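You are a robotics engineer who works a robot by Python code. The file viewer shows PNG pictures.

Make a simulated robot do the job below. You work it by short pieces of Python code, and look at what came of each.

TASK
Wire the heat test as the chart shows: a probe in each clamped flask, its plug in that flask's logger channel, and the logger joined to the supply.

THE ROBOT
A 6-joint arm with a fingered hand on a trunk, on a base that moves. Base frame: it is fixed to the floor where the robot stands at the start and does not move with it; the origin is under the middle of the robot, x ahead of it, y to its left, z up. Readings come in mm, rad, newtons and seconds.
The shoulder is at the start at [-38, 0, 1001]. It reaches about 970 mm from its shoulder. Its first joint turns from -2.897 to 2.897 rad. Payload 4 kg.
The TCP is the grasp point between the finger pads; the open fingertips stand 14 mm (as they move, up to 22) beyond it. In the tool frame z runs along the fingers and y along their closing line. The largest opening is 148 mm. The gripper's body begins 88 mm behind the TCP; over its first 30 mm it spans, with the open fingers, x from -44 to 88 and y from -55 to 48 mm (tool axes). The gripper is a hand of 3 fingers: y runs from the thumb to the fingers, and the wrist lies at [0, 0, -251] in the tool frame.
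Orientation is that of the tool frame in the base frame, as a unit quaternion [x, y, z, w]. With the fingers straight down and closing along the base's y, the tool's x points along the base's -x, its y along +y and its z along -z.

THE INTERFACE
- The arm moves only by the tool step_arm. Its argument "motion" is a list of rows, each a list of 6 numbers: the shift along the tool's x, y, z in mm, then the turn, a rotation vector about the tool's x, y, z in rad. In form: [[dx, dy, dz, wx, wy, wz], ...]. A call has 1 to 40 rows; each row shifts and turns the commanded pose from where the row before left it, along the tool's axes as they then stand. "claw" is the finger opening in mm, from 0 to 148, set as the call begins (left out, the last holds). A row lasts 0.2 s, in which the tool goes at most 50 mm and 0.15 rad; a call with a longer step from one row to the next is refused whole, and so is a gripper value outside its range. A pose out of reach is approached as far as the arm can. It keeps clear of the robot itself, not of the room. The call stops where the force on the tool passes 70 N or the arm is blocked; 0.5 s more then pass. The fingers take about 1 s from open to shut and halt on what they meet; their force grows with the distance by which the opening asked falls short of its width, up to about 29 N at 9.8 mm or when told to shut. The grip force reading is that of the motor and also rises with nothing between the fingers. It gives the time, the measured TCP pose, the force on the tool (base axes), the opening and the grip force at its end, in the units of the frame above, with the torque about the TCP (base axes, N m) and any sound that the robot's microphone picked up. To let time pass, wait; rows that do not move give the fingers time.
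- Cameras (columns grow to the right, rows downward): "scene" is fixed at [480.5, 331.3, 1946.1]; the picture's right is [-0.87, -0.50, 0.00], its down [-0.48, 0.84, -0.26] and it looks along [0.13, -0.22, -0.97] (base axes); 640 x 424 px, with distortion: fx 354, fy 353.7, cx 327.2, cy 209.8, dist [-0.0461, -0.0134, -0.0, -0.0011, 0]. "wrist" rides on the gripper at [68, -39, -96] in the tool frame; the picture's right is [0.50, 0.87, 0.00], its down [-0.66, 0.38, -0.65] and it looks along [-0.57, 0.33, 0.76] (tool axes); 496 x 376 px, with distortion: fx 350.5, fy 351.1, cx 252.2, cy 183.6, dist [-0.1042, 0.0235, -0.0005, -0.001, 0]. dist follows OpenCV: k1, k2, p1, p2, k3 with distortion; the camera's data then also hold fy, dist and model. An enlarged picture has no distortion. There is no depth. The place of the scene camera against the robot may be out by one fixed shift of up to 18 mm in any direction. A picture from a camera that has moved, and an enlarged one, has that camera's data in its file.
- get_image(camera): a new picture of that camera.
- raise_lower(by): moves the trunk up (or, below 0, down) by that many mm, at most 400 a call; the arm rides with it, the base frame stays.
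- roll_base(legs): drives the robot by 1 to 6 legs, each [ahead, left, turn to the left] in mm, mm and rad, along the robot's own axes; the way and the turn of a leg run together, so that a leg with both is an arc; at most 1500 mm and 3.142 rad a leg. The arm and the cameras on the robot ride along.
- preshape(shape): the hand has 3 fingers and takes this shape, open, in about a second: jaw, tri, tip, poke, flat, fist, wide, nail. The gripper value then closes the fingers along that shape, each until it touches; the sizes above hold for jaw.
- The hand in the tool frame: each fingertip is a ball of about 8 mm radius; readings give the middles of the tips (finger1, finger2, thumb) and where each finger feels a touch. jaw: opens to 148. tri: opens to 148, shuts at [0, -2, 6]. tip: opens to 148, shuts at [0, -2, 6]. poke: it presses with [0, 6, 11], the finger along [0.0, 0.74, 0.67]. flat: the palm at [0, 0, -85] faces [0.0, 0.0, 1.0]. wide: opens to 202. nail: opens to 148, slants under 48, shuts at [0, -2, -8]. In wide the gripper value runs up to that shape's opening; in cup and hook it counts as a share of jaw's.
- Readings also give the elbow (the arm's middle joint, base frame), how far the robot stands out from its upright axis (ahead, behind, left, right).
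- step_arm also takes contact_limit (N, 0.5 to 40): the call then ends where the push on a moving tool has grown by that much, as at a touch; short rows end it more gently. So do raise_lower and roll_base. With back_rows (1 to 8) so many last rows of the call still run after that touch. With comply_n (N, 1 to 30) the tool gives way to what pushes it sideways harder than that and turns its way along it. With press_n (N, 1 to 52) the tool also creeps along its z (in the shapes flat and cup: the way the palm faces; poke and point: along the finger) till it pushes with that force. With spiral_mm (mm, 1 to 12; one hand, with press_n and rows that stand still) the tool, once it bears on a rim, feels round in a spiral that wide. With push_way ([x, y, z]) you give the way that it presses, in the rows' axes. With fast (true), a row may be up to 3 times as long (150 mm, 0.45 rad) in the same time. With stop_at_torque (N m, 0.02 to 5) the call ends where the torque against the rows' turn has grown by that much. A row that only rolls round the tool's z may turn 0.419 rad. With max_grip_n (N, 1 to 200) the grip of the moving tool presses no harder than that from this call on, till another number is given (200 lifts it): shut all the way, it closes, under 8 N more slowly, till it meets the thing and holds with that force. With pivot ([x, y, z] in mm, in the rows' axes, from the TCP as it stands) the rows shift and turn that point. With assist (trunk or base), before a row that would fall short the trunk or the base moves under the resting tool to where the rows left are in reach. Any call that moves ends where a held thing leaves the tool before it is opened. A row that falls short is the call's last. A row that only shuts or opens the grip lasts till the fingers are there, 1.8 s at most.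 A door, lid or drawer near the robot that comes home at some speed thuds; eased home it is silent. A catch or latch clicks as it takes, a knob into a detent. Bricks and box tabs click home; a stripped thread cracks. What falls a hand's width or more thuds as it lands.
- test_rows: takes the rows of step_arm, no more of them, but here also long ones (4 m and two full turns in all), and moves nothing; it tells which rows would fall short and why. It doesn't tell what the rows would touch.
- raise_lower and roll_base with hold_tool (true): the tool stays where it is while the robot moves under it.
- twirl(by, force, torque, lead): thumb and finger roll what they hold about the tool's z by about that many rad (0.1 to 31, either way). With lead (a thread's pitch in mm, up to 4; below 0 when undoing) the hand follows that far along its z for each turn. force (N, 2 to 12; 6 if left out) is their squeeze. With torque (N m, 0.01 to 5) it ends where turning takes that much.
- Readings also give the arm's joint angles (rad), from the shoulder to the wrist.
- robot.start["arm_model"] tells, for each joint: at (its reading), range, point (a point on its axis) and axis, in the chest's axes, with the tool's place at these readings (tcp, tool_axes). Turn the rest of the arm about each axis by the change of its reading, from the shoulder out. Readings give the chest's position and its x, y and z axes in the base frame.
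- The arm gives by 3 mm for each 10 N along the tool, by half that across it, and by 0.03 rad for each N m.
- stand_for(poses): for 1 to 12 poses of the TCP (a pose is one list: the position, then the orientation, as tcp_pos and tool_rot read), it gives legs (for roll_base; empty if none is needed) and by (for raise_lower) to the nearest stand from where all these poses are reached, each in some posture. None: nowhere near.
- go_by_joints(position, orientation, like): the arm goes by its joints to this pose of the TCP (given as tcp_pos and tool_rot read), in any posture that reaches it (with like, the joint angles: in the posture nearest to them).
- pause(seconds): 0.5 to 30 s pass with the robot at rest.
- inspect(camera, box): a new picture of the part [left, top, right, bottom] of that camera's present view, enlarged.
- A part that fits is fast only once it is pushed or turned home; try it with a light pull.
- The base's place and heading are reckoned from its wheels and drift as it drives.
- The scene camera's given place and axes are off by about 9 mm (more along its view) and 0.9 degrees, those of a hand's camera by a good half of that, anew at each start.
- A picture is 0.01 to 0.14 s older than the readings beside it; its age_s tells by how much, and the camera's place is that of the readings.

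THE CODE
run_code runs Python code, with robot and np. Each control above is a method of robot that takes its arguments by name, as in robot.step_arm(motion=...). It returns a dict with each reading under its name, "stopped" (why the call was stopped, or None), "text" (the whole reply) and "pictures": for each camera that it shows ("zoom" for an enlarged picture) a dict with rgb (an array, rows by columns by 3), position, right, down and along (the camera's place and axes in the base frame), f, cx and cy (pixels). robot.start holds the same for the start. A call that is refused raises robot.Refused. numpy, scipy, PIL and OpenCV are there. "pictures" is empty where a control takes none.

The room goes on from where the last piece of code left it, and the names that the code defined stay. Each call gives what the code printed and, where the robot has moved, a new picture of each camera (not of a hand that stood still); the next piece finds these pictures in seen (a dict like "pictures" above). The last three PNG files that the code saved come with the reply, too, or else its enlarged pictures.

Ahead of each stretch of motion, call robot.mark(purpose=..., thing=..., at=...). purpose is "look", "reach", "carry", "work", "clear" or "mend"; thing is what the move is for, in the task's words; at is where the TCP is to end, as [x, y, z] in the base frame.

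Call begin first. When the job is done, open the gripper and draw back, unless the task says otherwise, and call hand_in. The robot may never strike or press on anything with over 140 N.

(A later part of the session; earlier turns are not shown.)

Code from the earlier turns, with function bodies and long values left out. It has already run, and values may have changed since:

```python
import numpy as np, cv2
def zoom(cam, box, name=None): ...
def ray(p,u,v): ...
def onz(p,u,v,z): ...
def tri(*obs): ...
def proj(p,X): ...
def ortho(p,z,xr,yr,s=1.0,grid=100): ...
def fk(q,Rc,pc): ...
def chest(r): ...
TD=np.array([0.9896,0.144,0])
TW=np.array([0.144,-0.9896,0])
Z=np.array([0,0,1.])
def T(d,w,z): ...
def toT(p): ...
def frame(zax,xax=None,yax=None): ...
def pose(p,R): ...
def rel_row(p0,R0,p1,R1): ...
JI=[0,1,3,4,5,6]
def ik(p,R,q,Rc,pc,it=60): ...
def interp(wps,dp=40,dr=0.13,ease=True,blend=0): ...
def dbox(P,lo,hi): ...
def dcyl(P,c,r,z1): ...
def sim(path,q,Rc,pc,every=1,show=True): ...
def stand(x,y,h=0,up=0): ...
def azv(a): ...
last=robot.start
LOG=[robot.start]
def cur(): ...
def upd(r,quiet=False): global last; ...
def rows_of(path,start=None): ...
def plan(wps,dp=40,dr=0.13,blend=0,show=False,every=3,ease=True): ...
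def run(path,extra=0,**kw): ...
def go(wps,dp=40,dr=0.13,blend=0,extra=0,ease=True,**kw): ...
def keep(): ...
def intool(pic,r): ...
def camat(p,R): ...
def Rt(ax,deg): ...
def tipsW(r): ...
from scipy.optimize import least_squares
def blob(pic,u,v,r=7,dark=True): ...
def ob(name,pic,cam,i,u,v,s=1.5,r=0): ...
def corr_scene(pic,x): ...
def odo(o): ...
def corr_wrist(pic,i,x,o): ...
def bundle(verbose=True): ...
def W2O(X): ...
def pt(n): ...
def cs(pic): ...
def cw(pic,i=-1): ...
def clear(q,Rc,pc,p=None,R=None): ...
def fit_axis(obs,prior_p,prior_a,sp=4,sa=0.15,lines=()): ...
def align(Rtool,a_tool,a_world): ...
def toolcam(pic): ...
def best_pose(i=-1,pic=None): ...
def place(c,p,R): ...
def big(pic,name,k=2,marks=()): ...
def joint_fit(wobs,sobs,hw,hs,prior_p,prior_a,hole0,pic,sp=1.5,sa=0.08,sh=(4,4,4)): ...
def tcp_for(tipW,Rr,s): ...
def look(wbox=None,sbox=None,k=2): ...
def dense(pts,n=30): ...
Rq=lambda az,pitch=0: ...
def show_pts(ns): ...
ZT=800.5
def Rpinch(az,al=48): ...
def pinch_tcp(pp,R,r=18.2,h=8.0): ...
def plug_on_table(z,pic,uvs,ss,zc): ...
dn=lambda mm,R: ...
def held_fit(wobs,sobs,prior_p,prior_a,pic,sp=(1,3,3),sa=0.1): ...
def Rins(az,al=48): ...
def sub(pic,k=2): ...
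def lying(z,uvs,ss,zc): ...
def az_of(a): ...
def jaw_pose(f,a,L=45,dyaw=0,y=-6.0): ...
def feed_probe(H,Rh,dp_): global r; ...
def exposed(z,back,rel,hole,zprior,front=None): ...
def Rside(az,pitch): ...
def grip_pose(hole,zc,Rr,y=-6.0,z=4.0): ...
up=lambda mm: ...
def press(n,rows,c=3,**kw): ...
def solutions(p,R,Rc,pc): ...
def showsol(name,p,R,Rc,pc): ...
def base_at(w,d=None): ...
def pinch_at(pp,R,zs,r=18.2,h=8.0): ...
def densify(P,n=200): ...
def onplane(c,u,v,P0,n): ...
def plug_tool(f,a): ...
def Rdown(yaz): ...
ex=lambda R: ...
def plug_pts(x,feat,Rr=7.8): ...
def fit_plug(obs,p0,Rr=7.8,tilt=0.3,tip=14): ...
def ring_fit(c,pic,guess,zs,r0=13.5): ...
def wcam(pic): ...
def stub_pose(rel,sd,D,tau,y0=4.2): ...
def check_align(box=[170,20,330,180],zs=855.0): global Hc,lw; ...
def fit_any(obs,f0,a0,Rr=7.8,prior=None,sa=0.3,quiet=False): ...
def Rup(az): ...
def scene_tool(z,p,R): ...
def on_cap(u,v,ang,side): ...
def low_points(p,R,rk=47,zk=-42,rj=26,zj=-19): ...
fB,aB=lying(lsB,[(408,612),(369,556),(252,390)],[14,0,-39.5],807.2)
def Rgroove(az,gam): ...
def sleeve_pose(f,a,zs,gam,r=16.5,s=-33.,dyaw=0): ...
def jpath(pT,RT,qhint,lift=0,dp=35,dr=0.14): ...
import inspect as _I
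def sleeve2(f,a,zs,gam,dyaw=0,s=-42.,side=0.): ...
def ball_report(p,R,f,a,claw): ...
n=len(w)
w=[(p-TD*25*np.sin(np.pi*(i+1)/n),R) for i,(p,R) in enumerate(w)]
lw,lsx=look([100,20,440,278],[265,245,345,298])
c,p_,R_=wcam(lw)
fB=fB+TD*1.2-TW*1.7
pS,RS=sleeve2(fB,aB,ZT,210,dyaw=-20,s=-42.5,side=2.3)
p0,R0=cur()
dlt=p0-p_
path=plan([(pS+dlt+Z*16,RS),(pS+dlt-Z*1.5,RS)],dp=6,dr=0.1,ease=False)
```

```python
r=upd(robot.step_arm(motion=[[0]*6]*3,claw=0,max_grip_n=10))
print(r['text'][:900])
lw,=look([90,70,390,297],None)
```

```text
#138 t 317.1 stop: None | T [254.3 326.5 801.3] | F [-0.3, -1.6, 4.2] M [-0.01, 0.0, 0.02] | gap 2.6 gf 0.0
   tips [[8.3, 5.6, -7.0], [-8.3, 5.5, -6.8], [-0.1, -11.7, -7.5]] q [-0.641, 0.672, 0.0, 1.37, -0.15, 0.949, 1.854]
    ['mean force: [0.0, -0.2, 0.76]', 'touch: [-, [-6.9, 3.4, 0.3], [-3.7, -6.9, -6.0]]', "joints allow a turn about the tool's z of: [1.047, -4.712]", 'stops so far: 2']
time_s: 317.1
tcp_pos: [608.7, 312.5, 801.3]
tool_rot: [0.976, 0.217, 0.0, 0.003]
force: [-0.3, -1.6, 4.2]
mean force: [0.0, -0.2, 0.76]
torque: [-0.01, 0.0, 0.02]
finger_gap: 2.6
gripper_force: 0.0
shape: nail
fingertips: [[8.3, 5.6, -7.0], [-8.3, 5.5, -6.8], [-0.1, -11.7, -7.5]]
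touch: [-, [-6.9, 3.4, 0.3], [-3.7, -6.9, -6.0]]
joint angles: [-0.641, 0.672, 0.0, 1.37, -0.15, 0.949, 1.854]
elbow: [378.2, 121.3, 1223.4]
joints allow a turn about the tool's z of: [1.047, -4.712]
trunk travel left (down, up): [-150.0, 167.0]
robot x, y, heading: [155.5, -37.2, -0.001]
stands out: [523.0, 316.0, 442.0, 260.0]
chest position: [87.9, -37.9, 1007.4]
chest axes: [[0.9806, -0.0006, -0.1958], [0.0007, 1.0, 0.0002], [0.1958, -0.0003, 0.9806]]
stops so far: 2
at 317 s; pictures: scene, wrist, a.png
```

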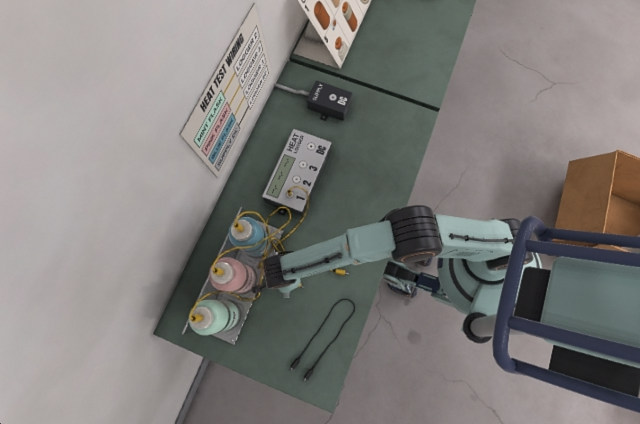

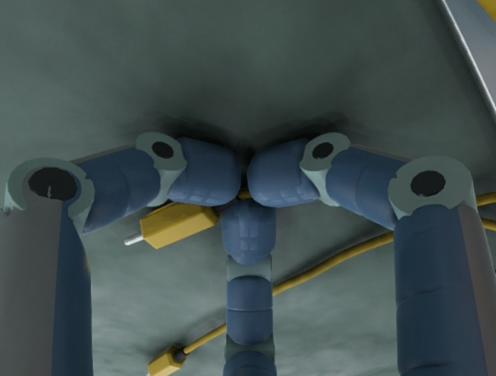

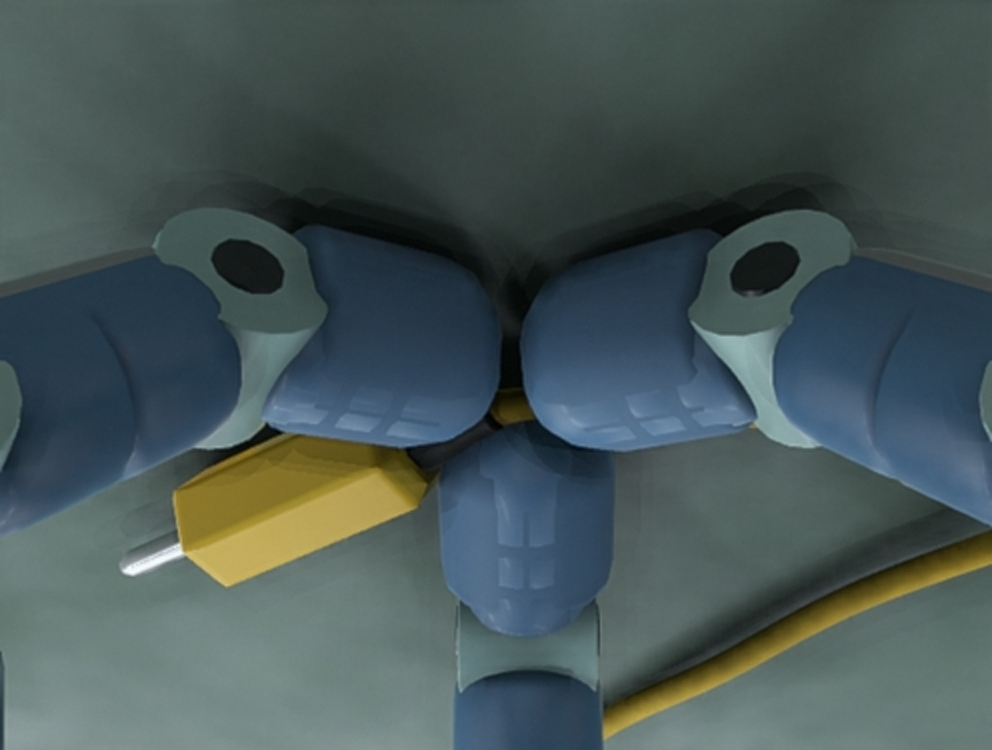

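```python
for i in range(119,134):
    r_=LOG[i]
    print(i,r_['time_s'],toT(np.array(r_['tcp_pos'])).round(1),'gap',r_['finger_gap'],'gf',r_['gripper_force'],r_['fingertips'],r_['touch'],r_['force'])
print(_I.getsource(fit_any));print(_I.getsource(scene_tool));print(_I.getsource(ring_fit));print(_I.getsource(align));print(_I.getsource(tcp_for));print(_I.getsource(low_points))
```

```text
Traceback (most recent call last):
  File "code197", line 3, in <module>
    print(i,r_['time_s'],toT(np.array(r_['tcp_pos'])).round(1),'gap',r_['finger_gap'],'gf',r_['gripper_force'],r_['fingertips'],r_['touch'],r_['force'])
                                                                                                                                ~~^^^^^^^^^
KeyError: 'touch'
at 317 s; pictures: none, as the robot has not moved
```

```python
for i in range(119,134):
    r_=LOG[i]
    print(i,r_['time_s'],toT(np.array(r_['tcp_pos'])).round(1),'gap',r_['finger_gap'],'gf',r_['gripper_force'],r_['fingertips'],r_.get('touch'),r_['force'])
```

```text
119 272.6 [337.4 569.2 915. ] gap 0.0 gf 9.8 [[6.6, 5.5, -5.9], [-5.4, 4.0, -8.7], [0.6, -7.4, -7.2]] None [0.0, -0.8, 0.4]
120 275.1 [344.9 570.7 890.5] gap 7.6 gf 0.1 [[10.1, 6.2, -8.1], [-9.9, 5.7, -8.7], [0.5, -11.9, -7.6]] None [-0.1, -0.6, -0.4]
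121 276.5 [352.6 553.9 860.9] gap 19.8 gf 0.0 [[15.4, 9.8, -8.9], [-15.4, 9.5, -8.4], [-0.5, -18.2, -8.7]] [[32.4, 21.2, -7.1], None, None] [0.2, -0.3, 6.4]
122 277.5 [352.4 553.6 861.4] gap 19.2 gf 0.0 [[15.8, 7.9, -7.0], [-15.4, 9.5, -8.4], [-0.5, -18.2, -8.7]] [[32.8, 21.2, -6.1], None, None] [-0.6, 0.0, 2.6]
123 279.3 [352.4 553.5 860.5] gap 0.1 gf 10.2 [[6.1, 3.4, -6.2], [-6.9, 3.5, -6.3], [-0.4, -4.8, -7.1]] None [0.4, -0.6, 0.1]
124 281.0 [315.4 542.8 858.8] gap 0.1 gf 10.3 [[6.4, 2.2, -6.3], [-6.9, 3.5, -6.3], [-0.4, -4.8, -7.1]] None [1.4, -0.6, 2.8]
125 287.2 [330.  614.4 884.5] gap 16.9 gf 0.1 [[15.1, 8.2, -7.9], [-14.9, 9.1, -7.8], [0.4, -16.0, -7.7]] None [0.7, 0.8, -0.4]
126 288.3 [329.2 615.1 859.3] gap 16.9 gf 0.1 [[15.1, 8.2, -7.9], [-14.9, 9.1, -7.8], [0.4, -16.0, -7.7]] None [-0.4, -0.5, 0.5]
127 290.0 [330.9 615.8 855.2] gap 17.5 gf 0.1 [[14.3, 8.3, -7.8], [-14.2, 7.6, -8.3], [0.4, -16.0, -7.7]] [None, [-14.2, 8.0, -1.2], None] [-0.3, -0.3, 2.0]
128 291.5 [330.3 616.  856.2] gap 0.1 gf 10.1 [[7.5, 6.7, -7.0], [-9.3, 3.7, -9.3], [0.2, -6.3, -7.7]] [[4.3, 4.6, -2.7], [-4.3, 5.3, -6.9], None] [-0.9, 1.0, 2.7]
129 293.5 [331.8 615.2 918.6] gap 0.1 gf 4.2 [[7.5, 6.7, -7.0], [-9.3, 3.7, -9.3], [0.2, -6.3, -7.7]] [[1.8, 6.5, -6.0], [-3.7, 5.8, -6.2], None] [0.4, 0.5, -0.7]
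130 298.5 [349.7 575.2 924.4] gap 0.1 gf 5.5 [[7.5, 6.7, -7.0], [-9.3, 3.1, -9.1], [0.2, -5.6, -6.6]] [[1.9, 4.7, -4.8], [-3.7, 5.7, -5.5], None] [-0.6, 0.0, 0.0]
131 299.8 [344.6 573.4 917.8] gap 0.1 gf 5.4 [[7.5, 6.7, -7.0], [-9.3, 3.1, -9.1], [0.2, -5.6, -6.6]] [[2.4, 5.4, -5.6], [-3.9, 4.1, -5.7], None] [0.4, -0.2, 0.3]
132 301.1 [349.6 570.2 909.2] gap 0.1 gf 5.1 [[7.5, 6.7, -7.0], [-9.3, 3.1, -9.1], [0.2, -5.6, -6.6]] [[1.7, 5.0, -4.8], [-3.0, 5.0, -6.3], None] [0.0, 0.1, 1.2]
133 303.0 [348.4 572.  900.5] gap 0.1 gf 5.5 [[8.4, 5.6, -7.0], [-9.4, 1.4, -9.9], [0.5, -6.1, -6.6]] [[2.1, 5.1, -5.5], [-3.0, 1.5, -4.1], None] [-0.3, 0.2, 8.9]
at 317 s; pictures: none, as the robot has not moved
```

```python
r=upd(robot.pause(seconds=0.5))
lw,=look([90,70,390,297],None)
```

```text
#139 t 317.6 stop: None | T [254.3 326.6 801.1] | F [-0.3, -0.1, 1.5] M [0.01, 0.02, -0.02] | gap 3.7 gf 9.6
   tips [[5.9, 3.5, -6.3], [-9.4, 3.6, -7.1], [-0.2, -13.1, -7.8]] q [-0.641, 0.672, 0.0, 1.37, -0.15, 0.948, 1.854]
    ['mean force: [0.62, -0.66, 2.62]', 'touch: [[5.3, 2.8, 0.9], [-8.0, 2.0, -1.7], [-2.5, -8.0, -7.3]]', 'stops so far: 2']
at 318 s; pictures: scene, wrist, a.png
```

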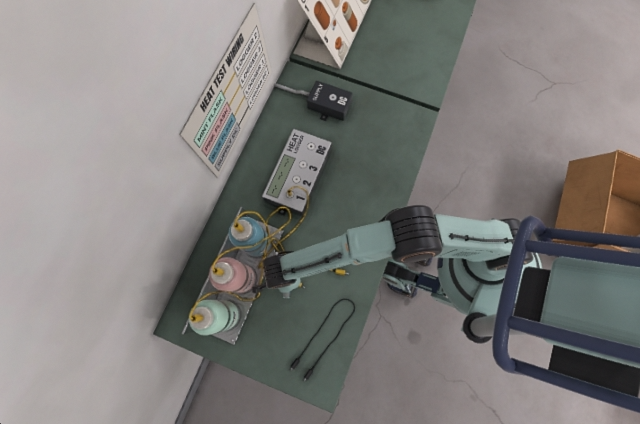

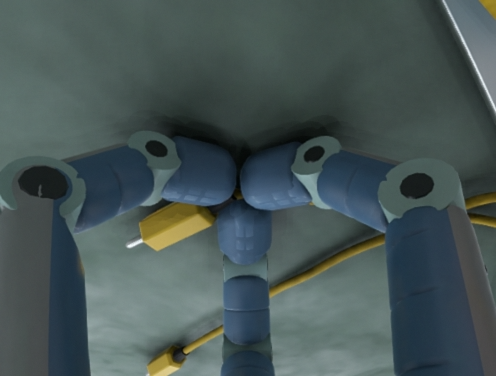

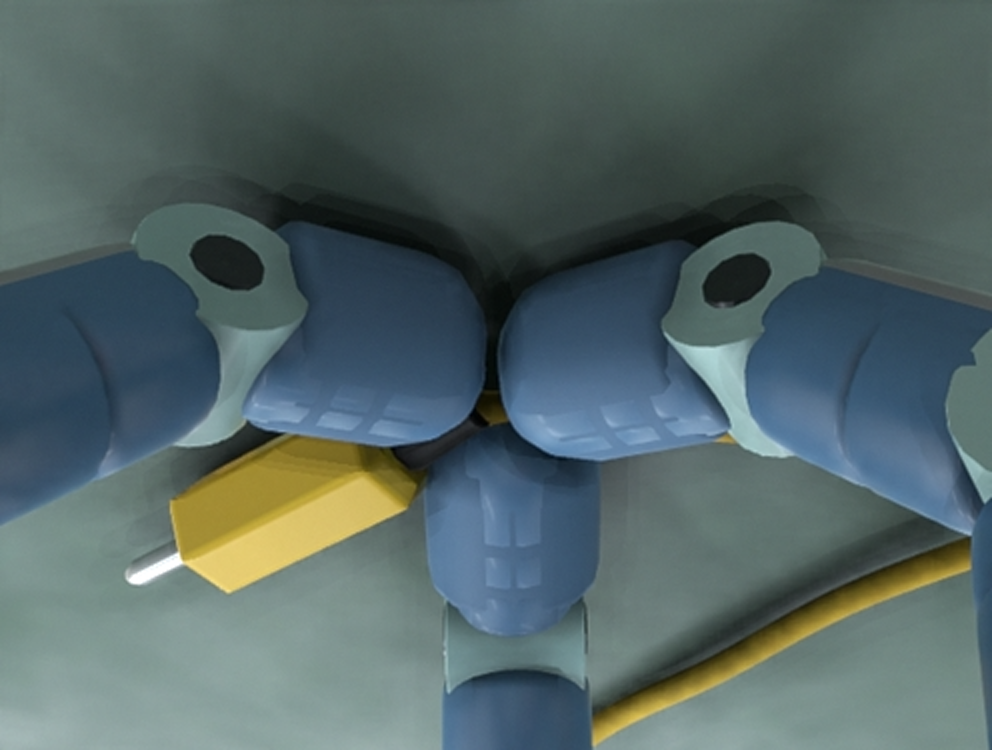

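```python
p0,R0=cur()
robot.mark(purpose='carry',thing='plug of the mint flask probe',at=[float(x) for x in pt('ch2')+Z*70] if False else [float(x) for x in T(344,628,922)])
path=plan([(p0+Z*20,R0),(p0+Z*70-TD*12+TW*18,R0)],dp=10,dr=0.1,blend=10)
r=run(path,extra=1)
lw,lsx=look([90,90,330,272],[255,225,365,298])
```

```text
rows 10 worst (12, 'cam', 'pink', 0) max dq [0.   0.02 0.01 0.   0.02 0.  ]
#140 t 319.9 stop: None | T [243.  344.7 869.3] | F [0.3, -0.9, 0.3] M [0.0, -0.02, 0.0] | gap 3.0 gf 4.7
   tips [[5.9, 3.5, -6.3], [-8.5, 3.5, -6.7], [0.5, -12.2, -7.5]] q [-0.635, 0.532, 0.0, 1.414, -0.14, 1.042, 1.833]
    ['touch: [-, [-5.8, -1.7, -6.1], [-2.7, -7.0, -6.7]]', "joints allow a turn about the tool's z of: [1.047, -4.712]", 'stops so far: 2']
at 320 s; pictures: scene, wrist, a.png, b.png
```

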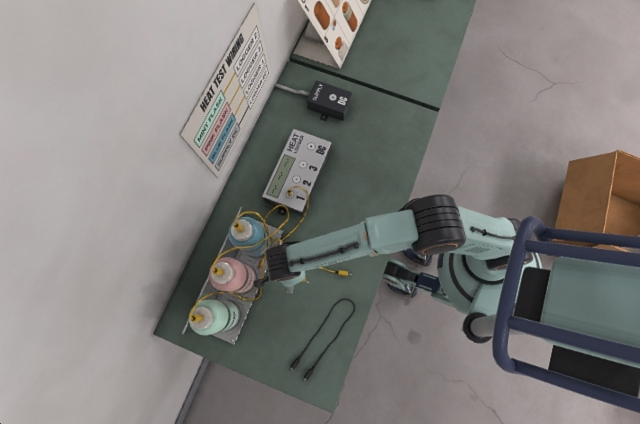

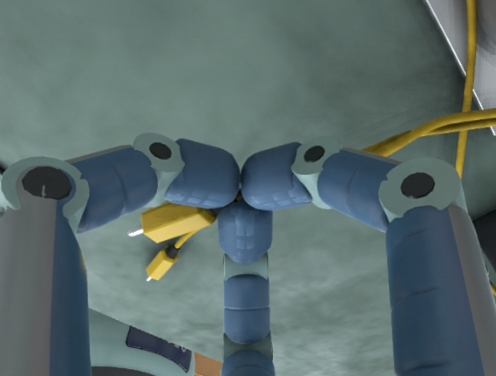

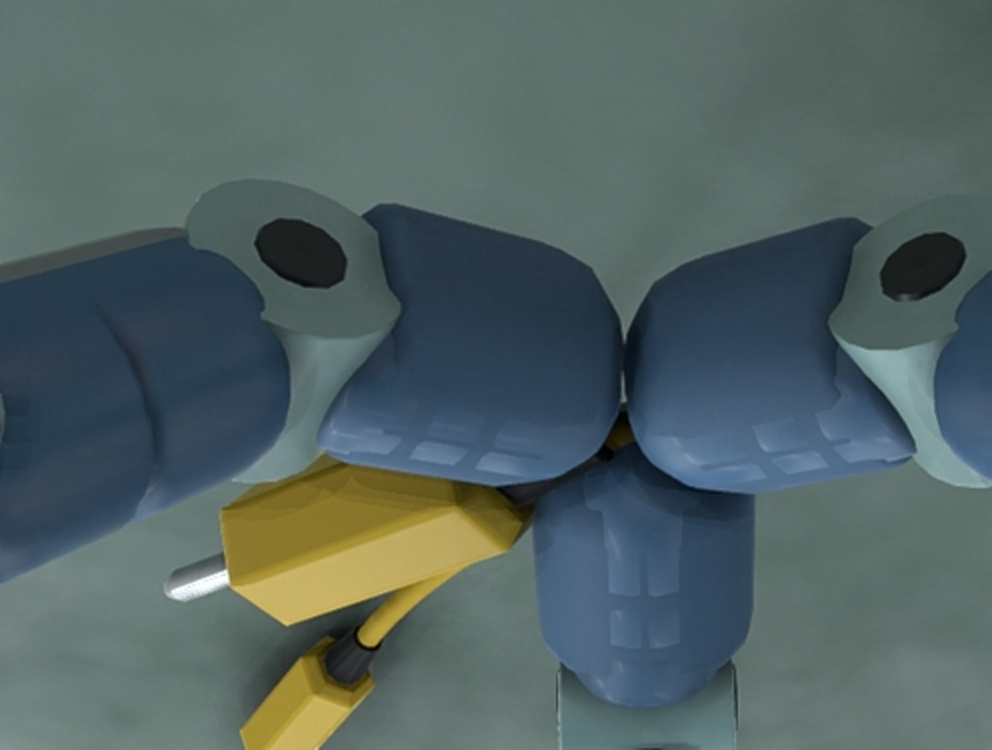

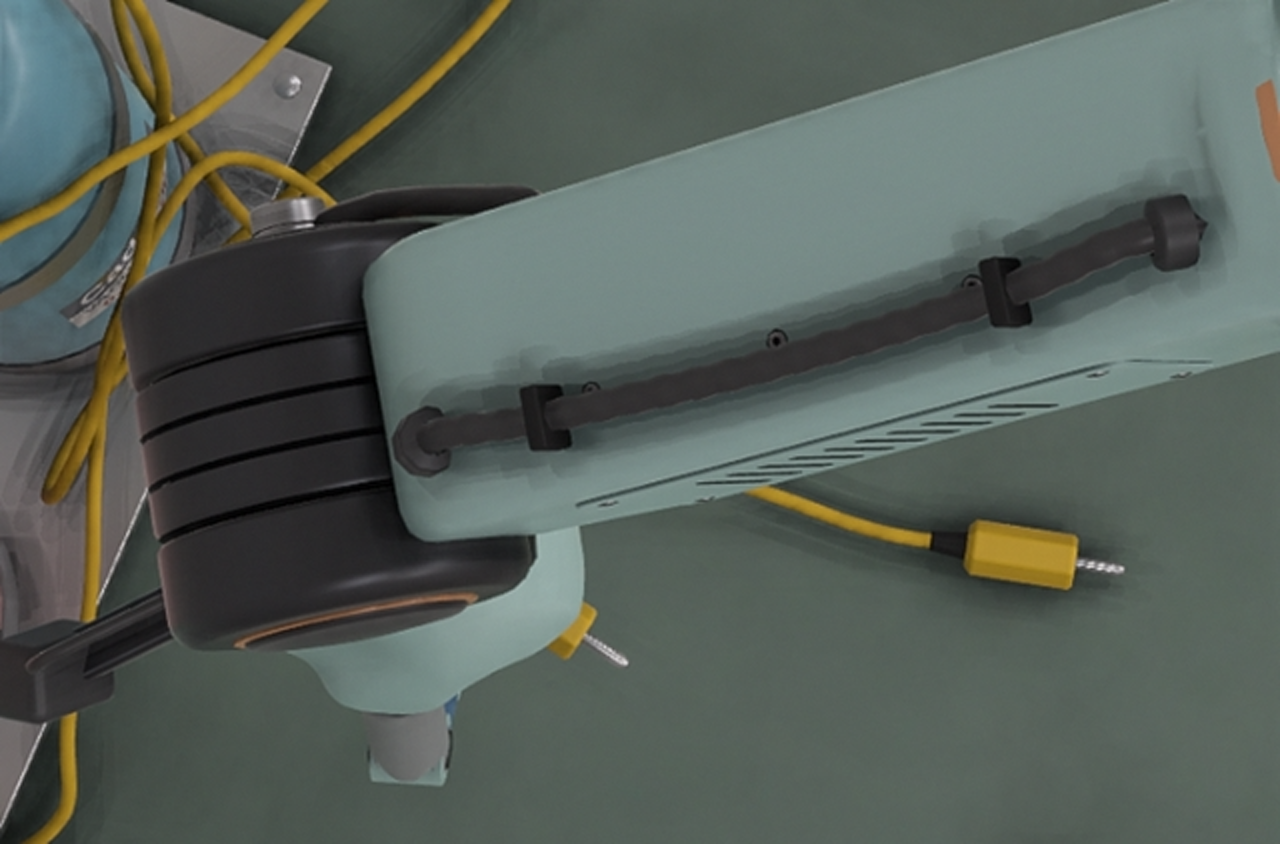

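```python
c,p_,R_=wcam(lw);ct=toolcam(lw);cst=scene_tool(lsx,p_,R_)
obs=[(ct,14,None,167,590,2.),(ct,0,0,221,511,2.),(ct,0,1,232,587,2.),(ct,0,2,287,625,2.),(ct,-29.5,1,456,503,4.),(ct,-29.5,2,507,551,3.),(ct,-39.5,None,612,447,8.)]
g210=np.array([np.cos(np.radians(210)),np.sin(np.radians(210)),0])
piv=np.array([-4.25,-4.35,-6.4])+g210*1.0
f1,a1=fit_any(obs,g210*42+[0,0,-4],g210)
f1,a1=fit_any(obs,g210*42+[0,0,-4],g210,prior=(-36,piv,1.2))
print('pivot',(f1-36*a1).round(1),'tip',(f1+14*a1).round(1),'groove dev',np.degrees(np.arctan2(a1[1],a1[0]))%360)
print('scene proj tip',proj(cst,f1+14*a1),'front',proj(cst,f1))
obs2=obs+[(cst,14,None,628,665,6.),(cst,0,None,584,635,8.)]
f2,a2=fit_any(obs2,f1,a1,prior=(-36,piv,1.2))
print('pivot',(f2-36*a2).round(1),'tip',(f2+14*a2).round(1),'groove dev',np.degrees(np.arctan2(a2[1],a2[0]))%360)
```

```text
front [-47.6 -19.5   7.1] +- [1.5 0.2 1.2] axis [-0.849, -0.525, 0.069] +- [0.8 0.8] rms 1.73
front [-39.5 -20.6   0.5] +- [0.7 0.1 0.6] axis [-0.873, -0.469, 0.13] +- [0.5 0.5] rms 2.19
pivot [-8.1 -3.7 -4.2] tip [-51.7 -27.2   2.3] groove dev 208.26093777737165
scene proj tip [[632.69 667.05]] front [[586.9  637.74]]
front [-39.3 -20.6   0.3] +- [0.6 0.1 0.5] axis [-0.874, -0.468, 0.131] +- [0.5 0.5] rms 2.0
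pivot [-7.8 -3.8 -4.4] tip [-51.5 -27.2   2.1] groove dev 208.18512261851586
at 320 s; pictures: none, as the robot has not moved
```

```python
pf,pa=f2.copy(),a2.copy()
def Rplug(phi,pa_=None):
    pa_=pa if pa_ is None else pa_
    e1=pa_/np.linalg.norm(pa_);e2=np.array([0,0,1.])-e1*e1[2];e2/=np.linalg.norm(e2)
    A=np.stack([e1,e2,np.cross(e1,e2)],1);B=np.stack([-Z,azv(phi),np.cross(-Z,azv(phi))],1)
    return B@A.T
H2=T(344.1,627.7,854.8)
Rc,pc=chest(last)
for phi in (-20,-25,-30,-35,-40):
    RI=Rplug(phi);pI=tcp_for(H2+Z*12,RI,14)
    q,e=ik(pI,RI,[0.3,0.5,0,2.2,2.3,1.4,-1.6],Rc,pc)
    pD=tcp_for(H2-Z*14,RI,14)
    q2,e2=ik(pD,RI,q,Rc,pc)
    print(phi,toT(pI).round(0),q[JI].round(2),q2[JI].round(2),e2,clear(q2,Rc,pc,pD,RI))
    print('   ',low_points(pD,RI))
lsx,=look(None,[255,140,355,240])
```

```text
-20 [349. 626. 925.] [ 0.12  0.47  2.14  2.47  1.18 -1.84] [ 0.12  0.54  2.12  2.49  1.23 -1.87] 3.7429430662721105e-06 (8, 'knuckle', 'logger')
    [(150, 47, [324.0, 680.0, 868.0]), (150, 36, [332.0, 666.0, 873.0]), (150, 42, [301.0, 684.0, 873.0]), (270, 47, [294.0, 598.0, 871.0])]
-25 [349. 625. 925.] [ 0.16  0.49  2.09  2.34  1.2  -1.78] [ 0.16  0.56  2.08  2.35  1.23 -1.82] 3.3788799478573063e-06 (8, 'knuckle', 'logger')
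    [(150, 47, [328.0, 682.0, 868.0]), (150, 36, [335.0, 667.0, 873.0]), (150, 42, [306.0, 687.0, 873.0]), (270, 47, [292.0, 603.0, 871.0])]
-30 [349. 625. 925.] [ 0.19  0.51  2.04  2.21  1.22 -1.72] [ 0.19  0.58  2.03  2.22  1.25 -1.76] 2.8998488660937002e-06 (8, 'knuckle', 'logger')
    [(150, 47, [333.0, 683.0, 868.0]), (150, 36, [339.0, 668.0, 873.0]), (150, 42, [311.0, 690.0, 873.0]), (270, 47, [290.0, 607.0, 871.0])]
-35 [348. 624. 925.] [ 0.22  0.54  1.98  2.08  1.24 -1.66] [ 0.22  0.6   1.97  2.1   1.27 -1.71] 2.454560634751866e-06 (8, 'knuckle', 'logger')
    [(150, 47, [338.0, 684.0, 868.0]), (150, 36, [342.0, 668.0, 873.0]), (150, 42, [317.0, 693.0, 873.0]), (270, 47, [288.0, 612.0, 871.0])]
-40 [348. 624. 925.] [ 0.25  0.56  1.91  1.97  1.28 -1.61] [ 0.24  0.62  1.9   1.98  1.29 -1.65] 2.1520910568694055e-06 (8, 'knuckle', 'logger')
    [(150, 47, [343.0, 684.0, 868.0]), (150, 36, [346.0, 668.0, 873.0]), (150, 42, [323.0, 695.0, 873.0]), (270, 47, [287.0, 617.0, 871.0])]
at 320 s; pictures: b.png
```

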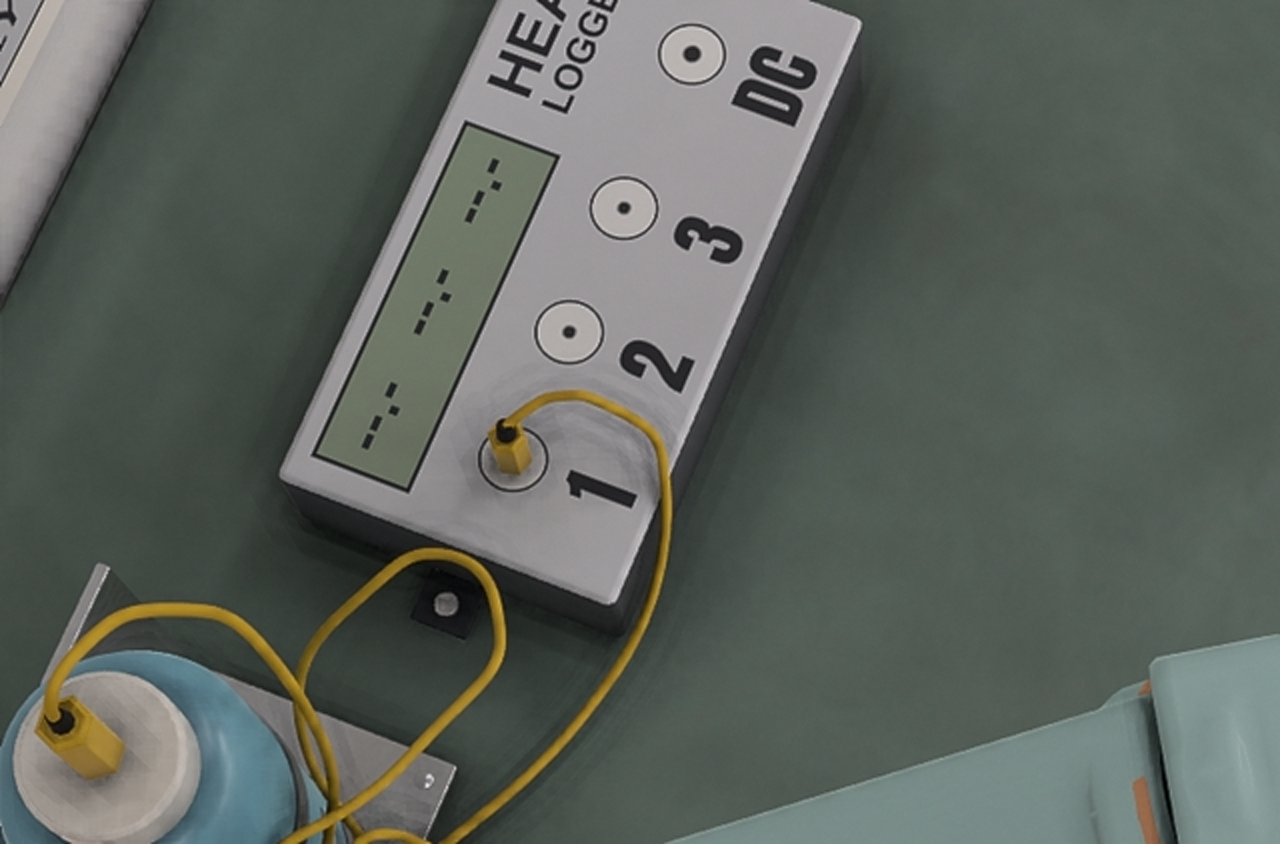

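```python
RI=Rplug(-35);pI=tcp_for(H2+Z*12,RI,14)
w=jpath(pI+Z*30,RI,[0.22,0.54,0,1.98,2.08,1.24,-1.66],lift=60)
n=len(w)
w=[(p-TD*20*np.sin(np.pi*(i+1)/n),R) for i,(p,R) in enumerate(w)]+[(pI,RI)]
path=plan(w,dp=30,dr=0.12,blend=12,show=True,every=2)
for p,R in path[::3]:
    print(toT(p).round(0),'tip',toT(p+R@(pf+14*pa)).round(0),'z az',round(az_of(R[:,2])),'z el',round(np.degrees(np.arcsin(R[2,2]))),'cordgap',toT(p+R@np.array([0,30,-8.])).round(0))
```

```text
goal joints [ 0.23  0.47  1.99  2.06  1.22 -1.6 ]
0 [244. 351. 876.] [-0.61  0.53  1.4  -0.08  1.07  1.74] (22, 'cam', 'pink')  
2 [249. 379. 901.] [-0.48  0.51  1.35  0.13  1.19  1.39] (26, 'knuckle', 'blue')  
4 [255. 406. 922.] [-0.36  0.48  1.37  0.33  1.22  1.06] (24, 'knuckle', 'blue')  
6 [263. 432. 936.] [-0.24  0.43  1.45  0.52  1.18  0.76] (34, 'knuckle', 'blue')  
8 [272. 457. 943.] [-0.15  0.37  1.56  0.69  1.09  0.48] (51, 'knuckle', 'blue')  
10 [282. 480. 946.] [-0.09  0.32  1.68  0.85  0.97  0.21] (65, 'knuckle', 'blue')  
12 [291. 501. 944.] [-0.03  0.3   1.76  1.01  0.9  -0.05] (61, 'knuckle', 'logger')  
14 [299. 526. 957.] [ 0.07  0.35  1.72  1.13  1.05 -0.28] (68, 'knuckle', 'logger')  
16 [309. 551. 964.] [ 0.15  0.39  1.74  1.31  1.15 -0.54] (71, 'knuckle', 'logger')  
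18 [320. 574. 964.] [ 0.21  0.43  1.8   1.51  1.2  -0.84] (68, 'knuckle', 'logger')  
20 [331. 595. 960.] [ 0.23  0.45  1.87  1.72  1.21 -1.15] (64, 'knuckle', 'logger')  
22 [343. 614. 952.] [ 0.23  0.47  1.95  1.95  1.22 -1.46] (59, 'knuckle', 'logger')  
24 [348. 624. 932.] [ 0.22  0.52  1.98  2.08  1.24 -1.65] (41, 'knuckle', 'logger')  
25 [348. 624. 925.] [ 0.22  0.54  1.98  2.08  1.24 -1.66] (34, 'knuckle', 'logger')  
rows 26 worst (22, 'cam', 'pink', 0) max dq [0.06 0.03 0.06 0.11 0.08 0.18]
[244. 351. 876.] tip [187. 342. 876.] z az -141 z el -88 cordgap [254. 380. 883.]
[251. 392. 912.] tip [194. 395. 919.] z az -122 z el -72 cordgap [267. 419. 911.]
[263. 432. 936.] tip [205. 442. 934.] z az -101 z el -60 cordgap [281. 456. 929.]
[277. 468. 945.] tip [222. 478. 928.] z az -80 z el -51 cordgap [298. 491. 940.]
[291. 501. 944.] tip [242. 509. 914.] z az -65 z el -46 cordgap [312. 524. 944.]
[304. 539. 961.] tip [262. 546. 922.] z az -66 z el -33 cordgap [327. 559. 961.]
[320. 574. 964.] tip [290. 575. 914.] z az -58 z el -20 cordgap [341. 596. 968.]
[337. 605. 957.] tip [324. 605. 900.] z az -45 z el -11 cordgap [353. 629. 968.]
[348. 624. 932.] tip [344. 628. 874.] z az -35 z el -8 cordgap [359. 649. 947.]
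at 320 s; pictures: none, as the robot has not moved
```

```python
for p,R in w: print(toT(p).round(0))
```

```text
[247. 368. 892.]
[251. 391. 914.]
[255. 415. 933.]
[261. 438. 950.]
[268. 461. 963.]
[276. 484. 972.]
[285. 508. 977.]
[296. 531. 978.]
[308. 554. 976.]
[321. 578. 971.]
[334. 601. 963.]
[348. 624. 955.]
[348. 624. 925.]
at 320 s; pictures: none, as the robot has not moved
```

```python
path=plan(w,dp=30,dr=0.12,blend=1.5,show=False)
print([toT(p+R@(pf+14*pa)).round(0).tolist() for p,R in path[::3]])
robot.mark(purpose='carry',thing='plug of the mint flask probe',at=[float(x) for x in pI])
r=run(path,extra=1)
lw,lsx=look([40,110,280,292],[235,150,385,300])
```

```text
rows 26 worst (22, 'cam', 'pink', 0) max dq [0.06 0.03 0.05 0.11 0.07 0.18]
[[187.0, 342.0, 876.0], [193.0, 396.0, 923.0], [204.0, 447.0, 951.0], [217.0, 490.0, 959.0], [235.0, 522.0, 952.0], [261.0, 548.0, 936.0], [293.0, 575.0, 919.0], [325.0, 606.0, 904.0], [344.0, 628.0, 874.0]]
#141 t 325.5 stop: None | T [348.  625.5 924.5] | F [0.7, 0.4, -0.6] M [-0.01, 0.0, 0.01] | gap 2.8 gf 10.1
   tips [[5.9, 3.5, -6.3], [-9.3, 3.1, -7.3], [0.0, -11.4, -8.7]] q [0.225, 0.532, 0.0, 1.983, 2.086, 1.241, -1.655]
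    ['touch: [-, [-6.2, -1.5, -6.5], [-3.2, -6.9, -7.3]]', "joints allow a turn about the tool's z of: [4.538, -1.222]", 'stops so far: 2']
at 326 s; pictures: scene, wrist, a.png, b.png
```

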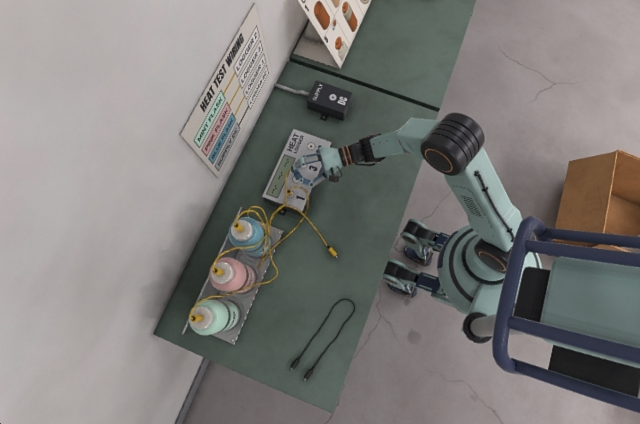

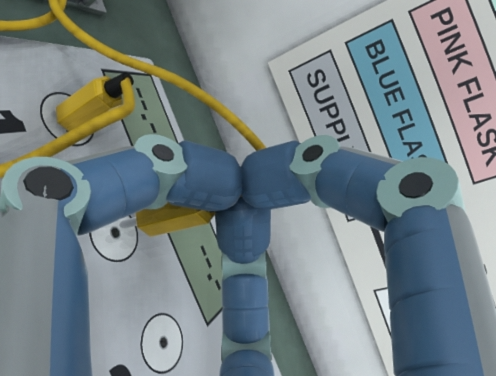

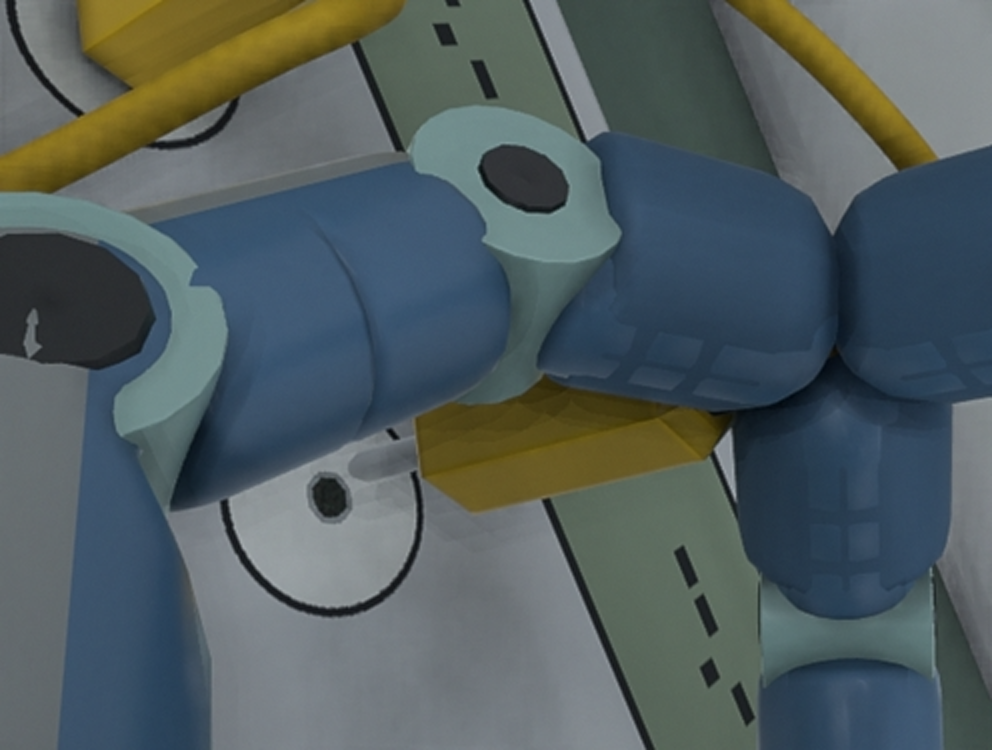

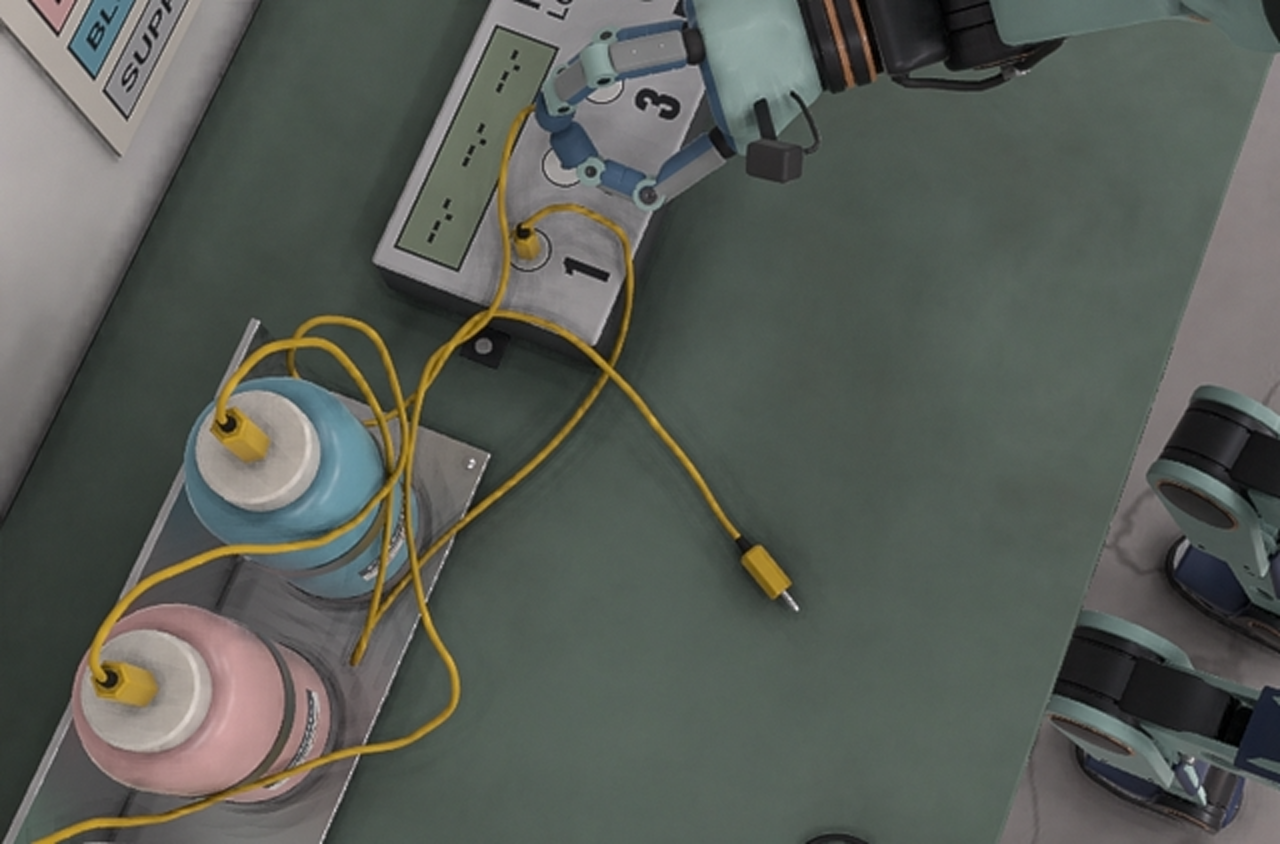

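```python
lw,lsx=look([85,170,225,276],[285,150,335,200])
```

```text
at 329 s; pictures: a.png, b.png
```

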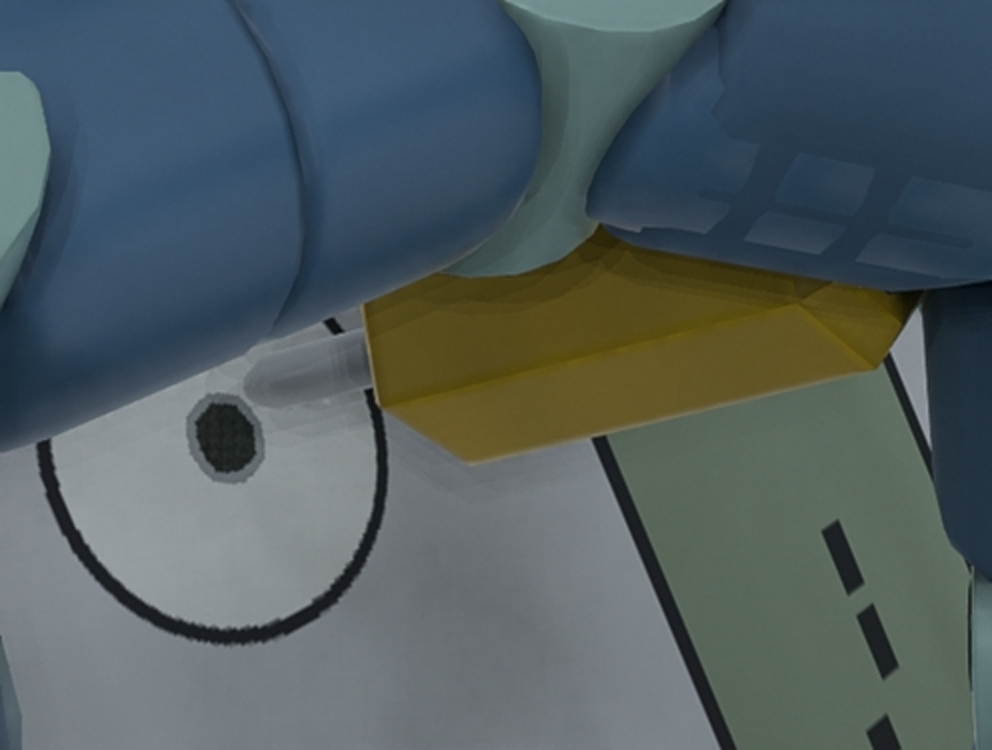

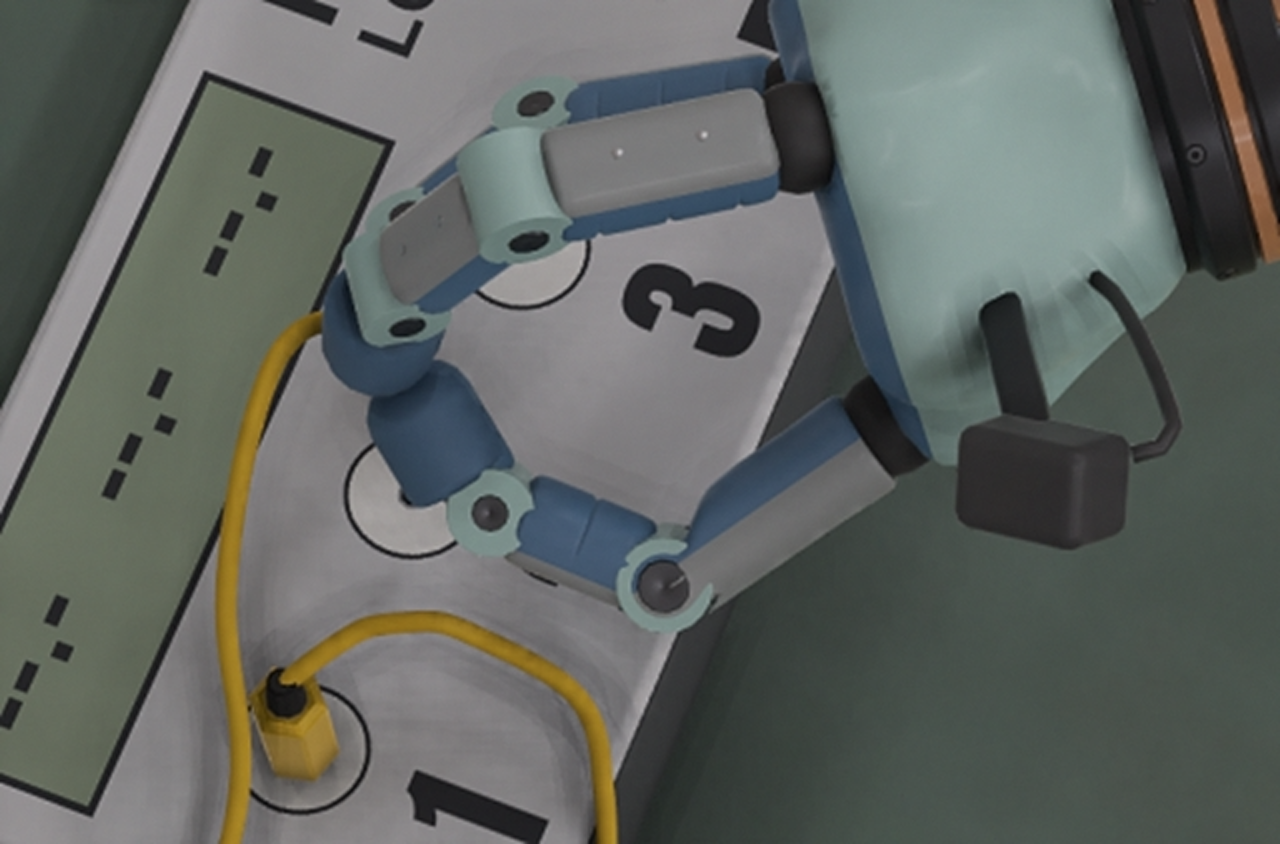

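```python
c,p_,R_=wcam(lw);ct=toolcam(lw)
obs=[(ct,14,None,244,386,3.),(ct,0,0,363,304,5.),(ct,0,1,381,405,2.),(ct,0,2,470,464,2.),(ct,-29.5,1,796,305,3.),(ct,-29.5,2,875,369,2.)]
piv=np.array([-4.7,-4.2,-6.9])
for pr in (None,(-37,piv,1.5),(-37,piv,0.7)):
    f1,a1=fit_any(obs,pf,pa,prior=pr)
    print('  pivot',(f1-37*a1).round(1),'tipW',toT(p_+R_@(f1+14*a1)).round(1),'axisW',((R_@a1)@np.stack([TD,TW,Z],1)).round(3))
Hc=ring_fit(c,lw,H2,854.8,12.65)
print('hole',toT(onz(c,226,438,854.8)).round(1),'cam',toT(c['position']).round(1),'tcp',toT(p_).round(1))
```

```text
front [-47.6 -23.4   9. ] +- [0.9 0.1 0.7] axis [-0.791, -0.606, 0.083] +- [0.6 0.6] rms 2.59
  pivot [-18.4  -1.    6. ] tipW [348.  624.6 856.3] axisW [-0.14 -0.11 -0.98]
front [-42.  -24.1   4.5] +- [0.6 0.1 0.5] axis [-0.816, -0.562, 0.134] +- [0.4 0.4] rms 3.2
  pivot [-11.8  -3.4  -0.5] tipW [344.  624.4 861.4] axisW [-0.07 -0.1  -0.99]
front [-38.4 -24.6   1.6] +- [0.4 0.1 0.3] axis [-0.83, -0.534, 0.164] +- [0.3 0.3] rms 3.69
  pivot [-7.7 -4.8 -4.5] tipW [341.3 624.2 864.7] axisW [-0.02 -0.09 -1.  ]
ring [344.9 626.6 854.8] r 12.87 n 38 rms 0.06
hole [345.1 626.9 854.8] cam [236.1 620.5 981.8] tcp [347.6 626.  923.9]
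at 329 s; pictures: none, as the robot has not moved
```

```python
lwB=lw
lwC,=look([30,55,160,154],None)
```

```text
at 332 s; pictures: a.png
```

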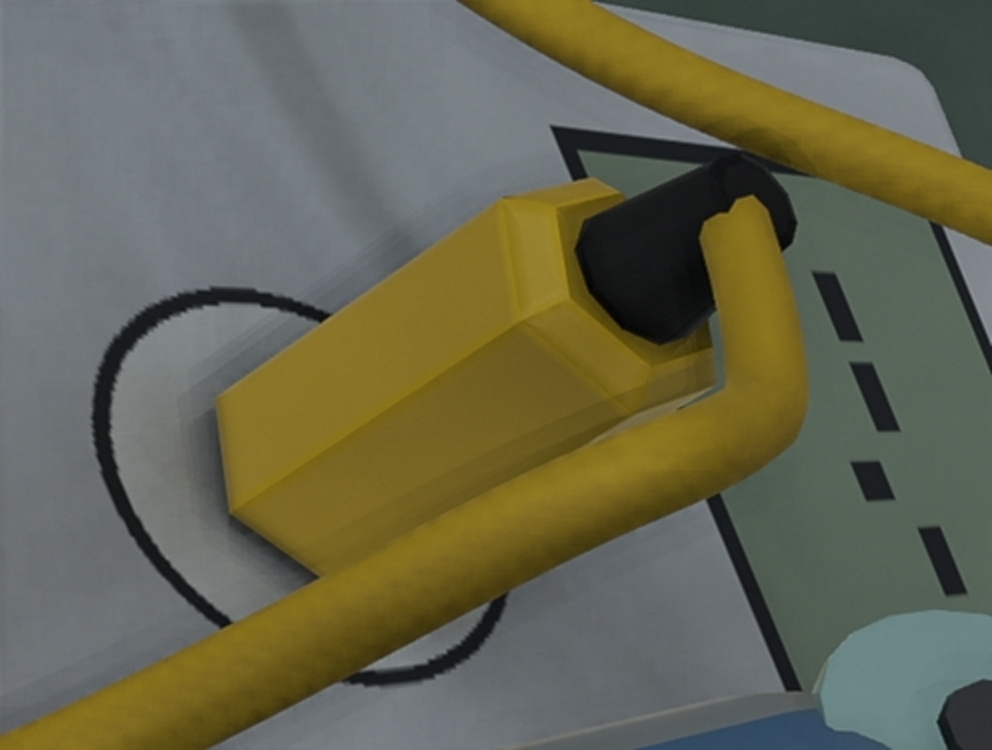

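```python
cC,_,_=wcam(lwC)
H1c=ring_fit(cC,lwC,T(345.5,572,854.8),854.8,12.7)
F=[('f',0,217,399),('f',1,231,513),('s',0,502,198),('s',1,520,321),('s',2,628,408),('r',0,557,207),('r',1,572,298),('r',2,649,364),('e',None,752,205)]
def resC(x,sg):
    ph,Rr,zf,zs,zr,R2,ze,dx,dy=x;o=[]
    for t,k,u,v in F:
        P=H1c+np.array([dx,dy,{'f':zf,'s':zs,'r':zr,'e':ze}[t]])
        if k is not None: a=ph+sg*k*np.pi/3;P=P+(R2 if t=='r' else Rr)*np.array([np.cos(a),np.sin(a),0])
        o+=list(proj(cC,P)[0]-[u,v])
    return np.r_[o,dx*6,dy*6]
b=min(((least_squares(resC,[ph,7.8,1,27,29.5,6,39.5,0,0],args=(sg,)),sg) for sg in(1,-1) for ph in np.arange(0,6.3,1)),key=lambda t:t[0].cost)
print(b[0].x.round(2),np.sqrt(np.mean(b[0].fun**2)))
```

```text
ring [345.7 572.1 854.8] r 12.62 n 37 rms 0.05
[ 2.44  7.38  1.09 27.79 29.91  5.37 39.43  0.16 -0.25] 1.823848128270127
at 332 s; pictures: none, as the robot has not moved
```

```python
lw=lwB;c,p_,R_=wcam(lw);ct=toolcam(lw);TT=np.stack([TD,TW,Z],1)
for tipS in (12,13,14):
  obs=[(ct,tipS,None,244,386,3.),(ct,-1.1,0,363,304,5.),(ct,-1.1,1,381,405,2.),(ct,-1.1,2,470,464,2.),(ct,-27.8,1,796,305,3.),(ct,-27.8,2,875,369,2.)]
  for pr in (None,(-37,piv,1.0)):
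    f1,a1=fit_any(obs,pf,pa,Rr=7.4,prior=pr)
    print(tipS,'  pivot',(f1-37*a1).round(1),'tipW',toT(p_+R_@(f1+tipS*a1)).round(1),'axisW',((R_@a1)@TT).round(3))
```

```text
front [-38.5 -25.4   0.5] +- [0.8 0.1 0.6] axis [-0.787, -0.613, 0.072] +- [0.6 0.6] rms 2.28
12   pivot [-9.3 -2.7 -2.1] tipW [338.6 624.2 866.6] axisW [-0.15 -0.11 -0.98]
front [-35.9 -25.7  -1.5] +- [0.5 0.1 0.4] axis [-0.801, -0.591, 0.098] +- [0.4 0.4] rms 2.29
12   pivot [-6.3 -3.8 -5.1] tipW [336.8 624.  868.9] axisW [-0.11 -0.1  -0.99]
front [-37.6 -25.3   0. ] +- [0.8 0.1 0.7] axis [-0.797, -0.597, 0.092] +- [0.5 0.5] rms 1.8
13   pivot [-8.2 -3.2 -3.4] tipW [338.3 624.1 866.4] axisW [-0.12 -0.1  -0.99]
front [-35.7 -25.5  -1.5] +- [0.5 0.1 0.4] axis [-0.807, -0.581, 0.111] +- [0.4 0.4] rms 1.79
13   pivot [-5.9 -4.  -5.6] tipW [336.9 624.  868.1] axisW [-0.1  -0.1  -0.99]
front [-36.8 -25.2  -0.5] +- [0.8 0.1 0.7] axis [-0.806, -0.581, 0.112] +- [0.5 0.5] rms 1.63
14   pivot [-6.9 -3.7 -4.7] tipW [338.  624.1 866.2] axisW [-0.1  -0.1  -0.99]
front [-35.6 -25.3  -1.5] +- [0.5 0.1 0.4] axis [-0.812, -0.571, 0.123] +- [0.4 0.4] rms 1.55
14   pivot [-5.5 -4.2 -6.1] tipW [337.1 624.  867.3] axisW [-0.08 -0.1  -0.99]
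at 332 s; pictures: none, as the robot has not moved
```

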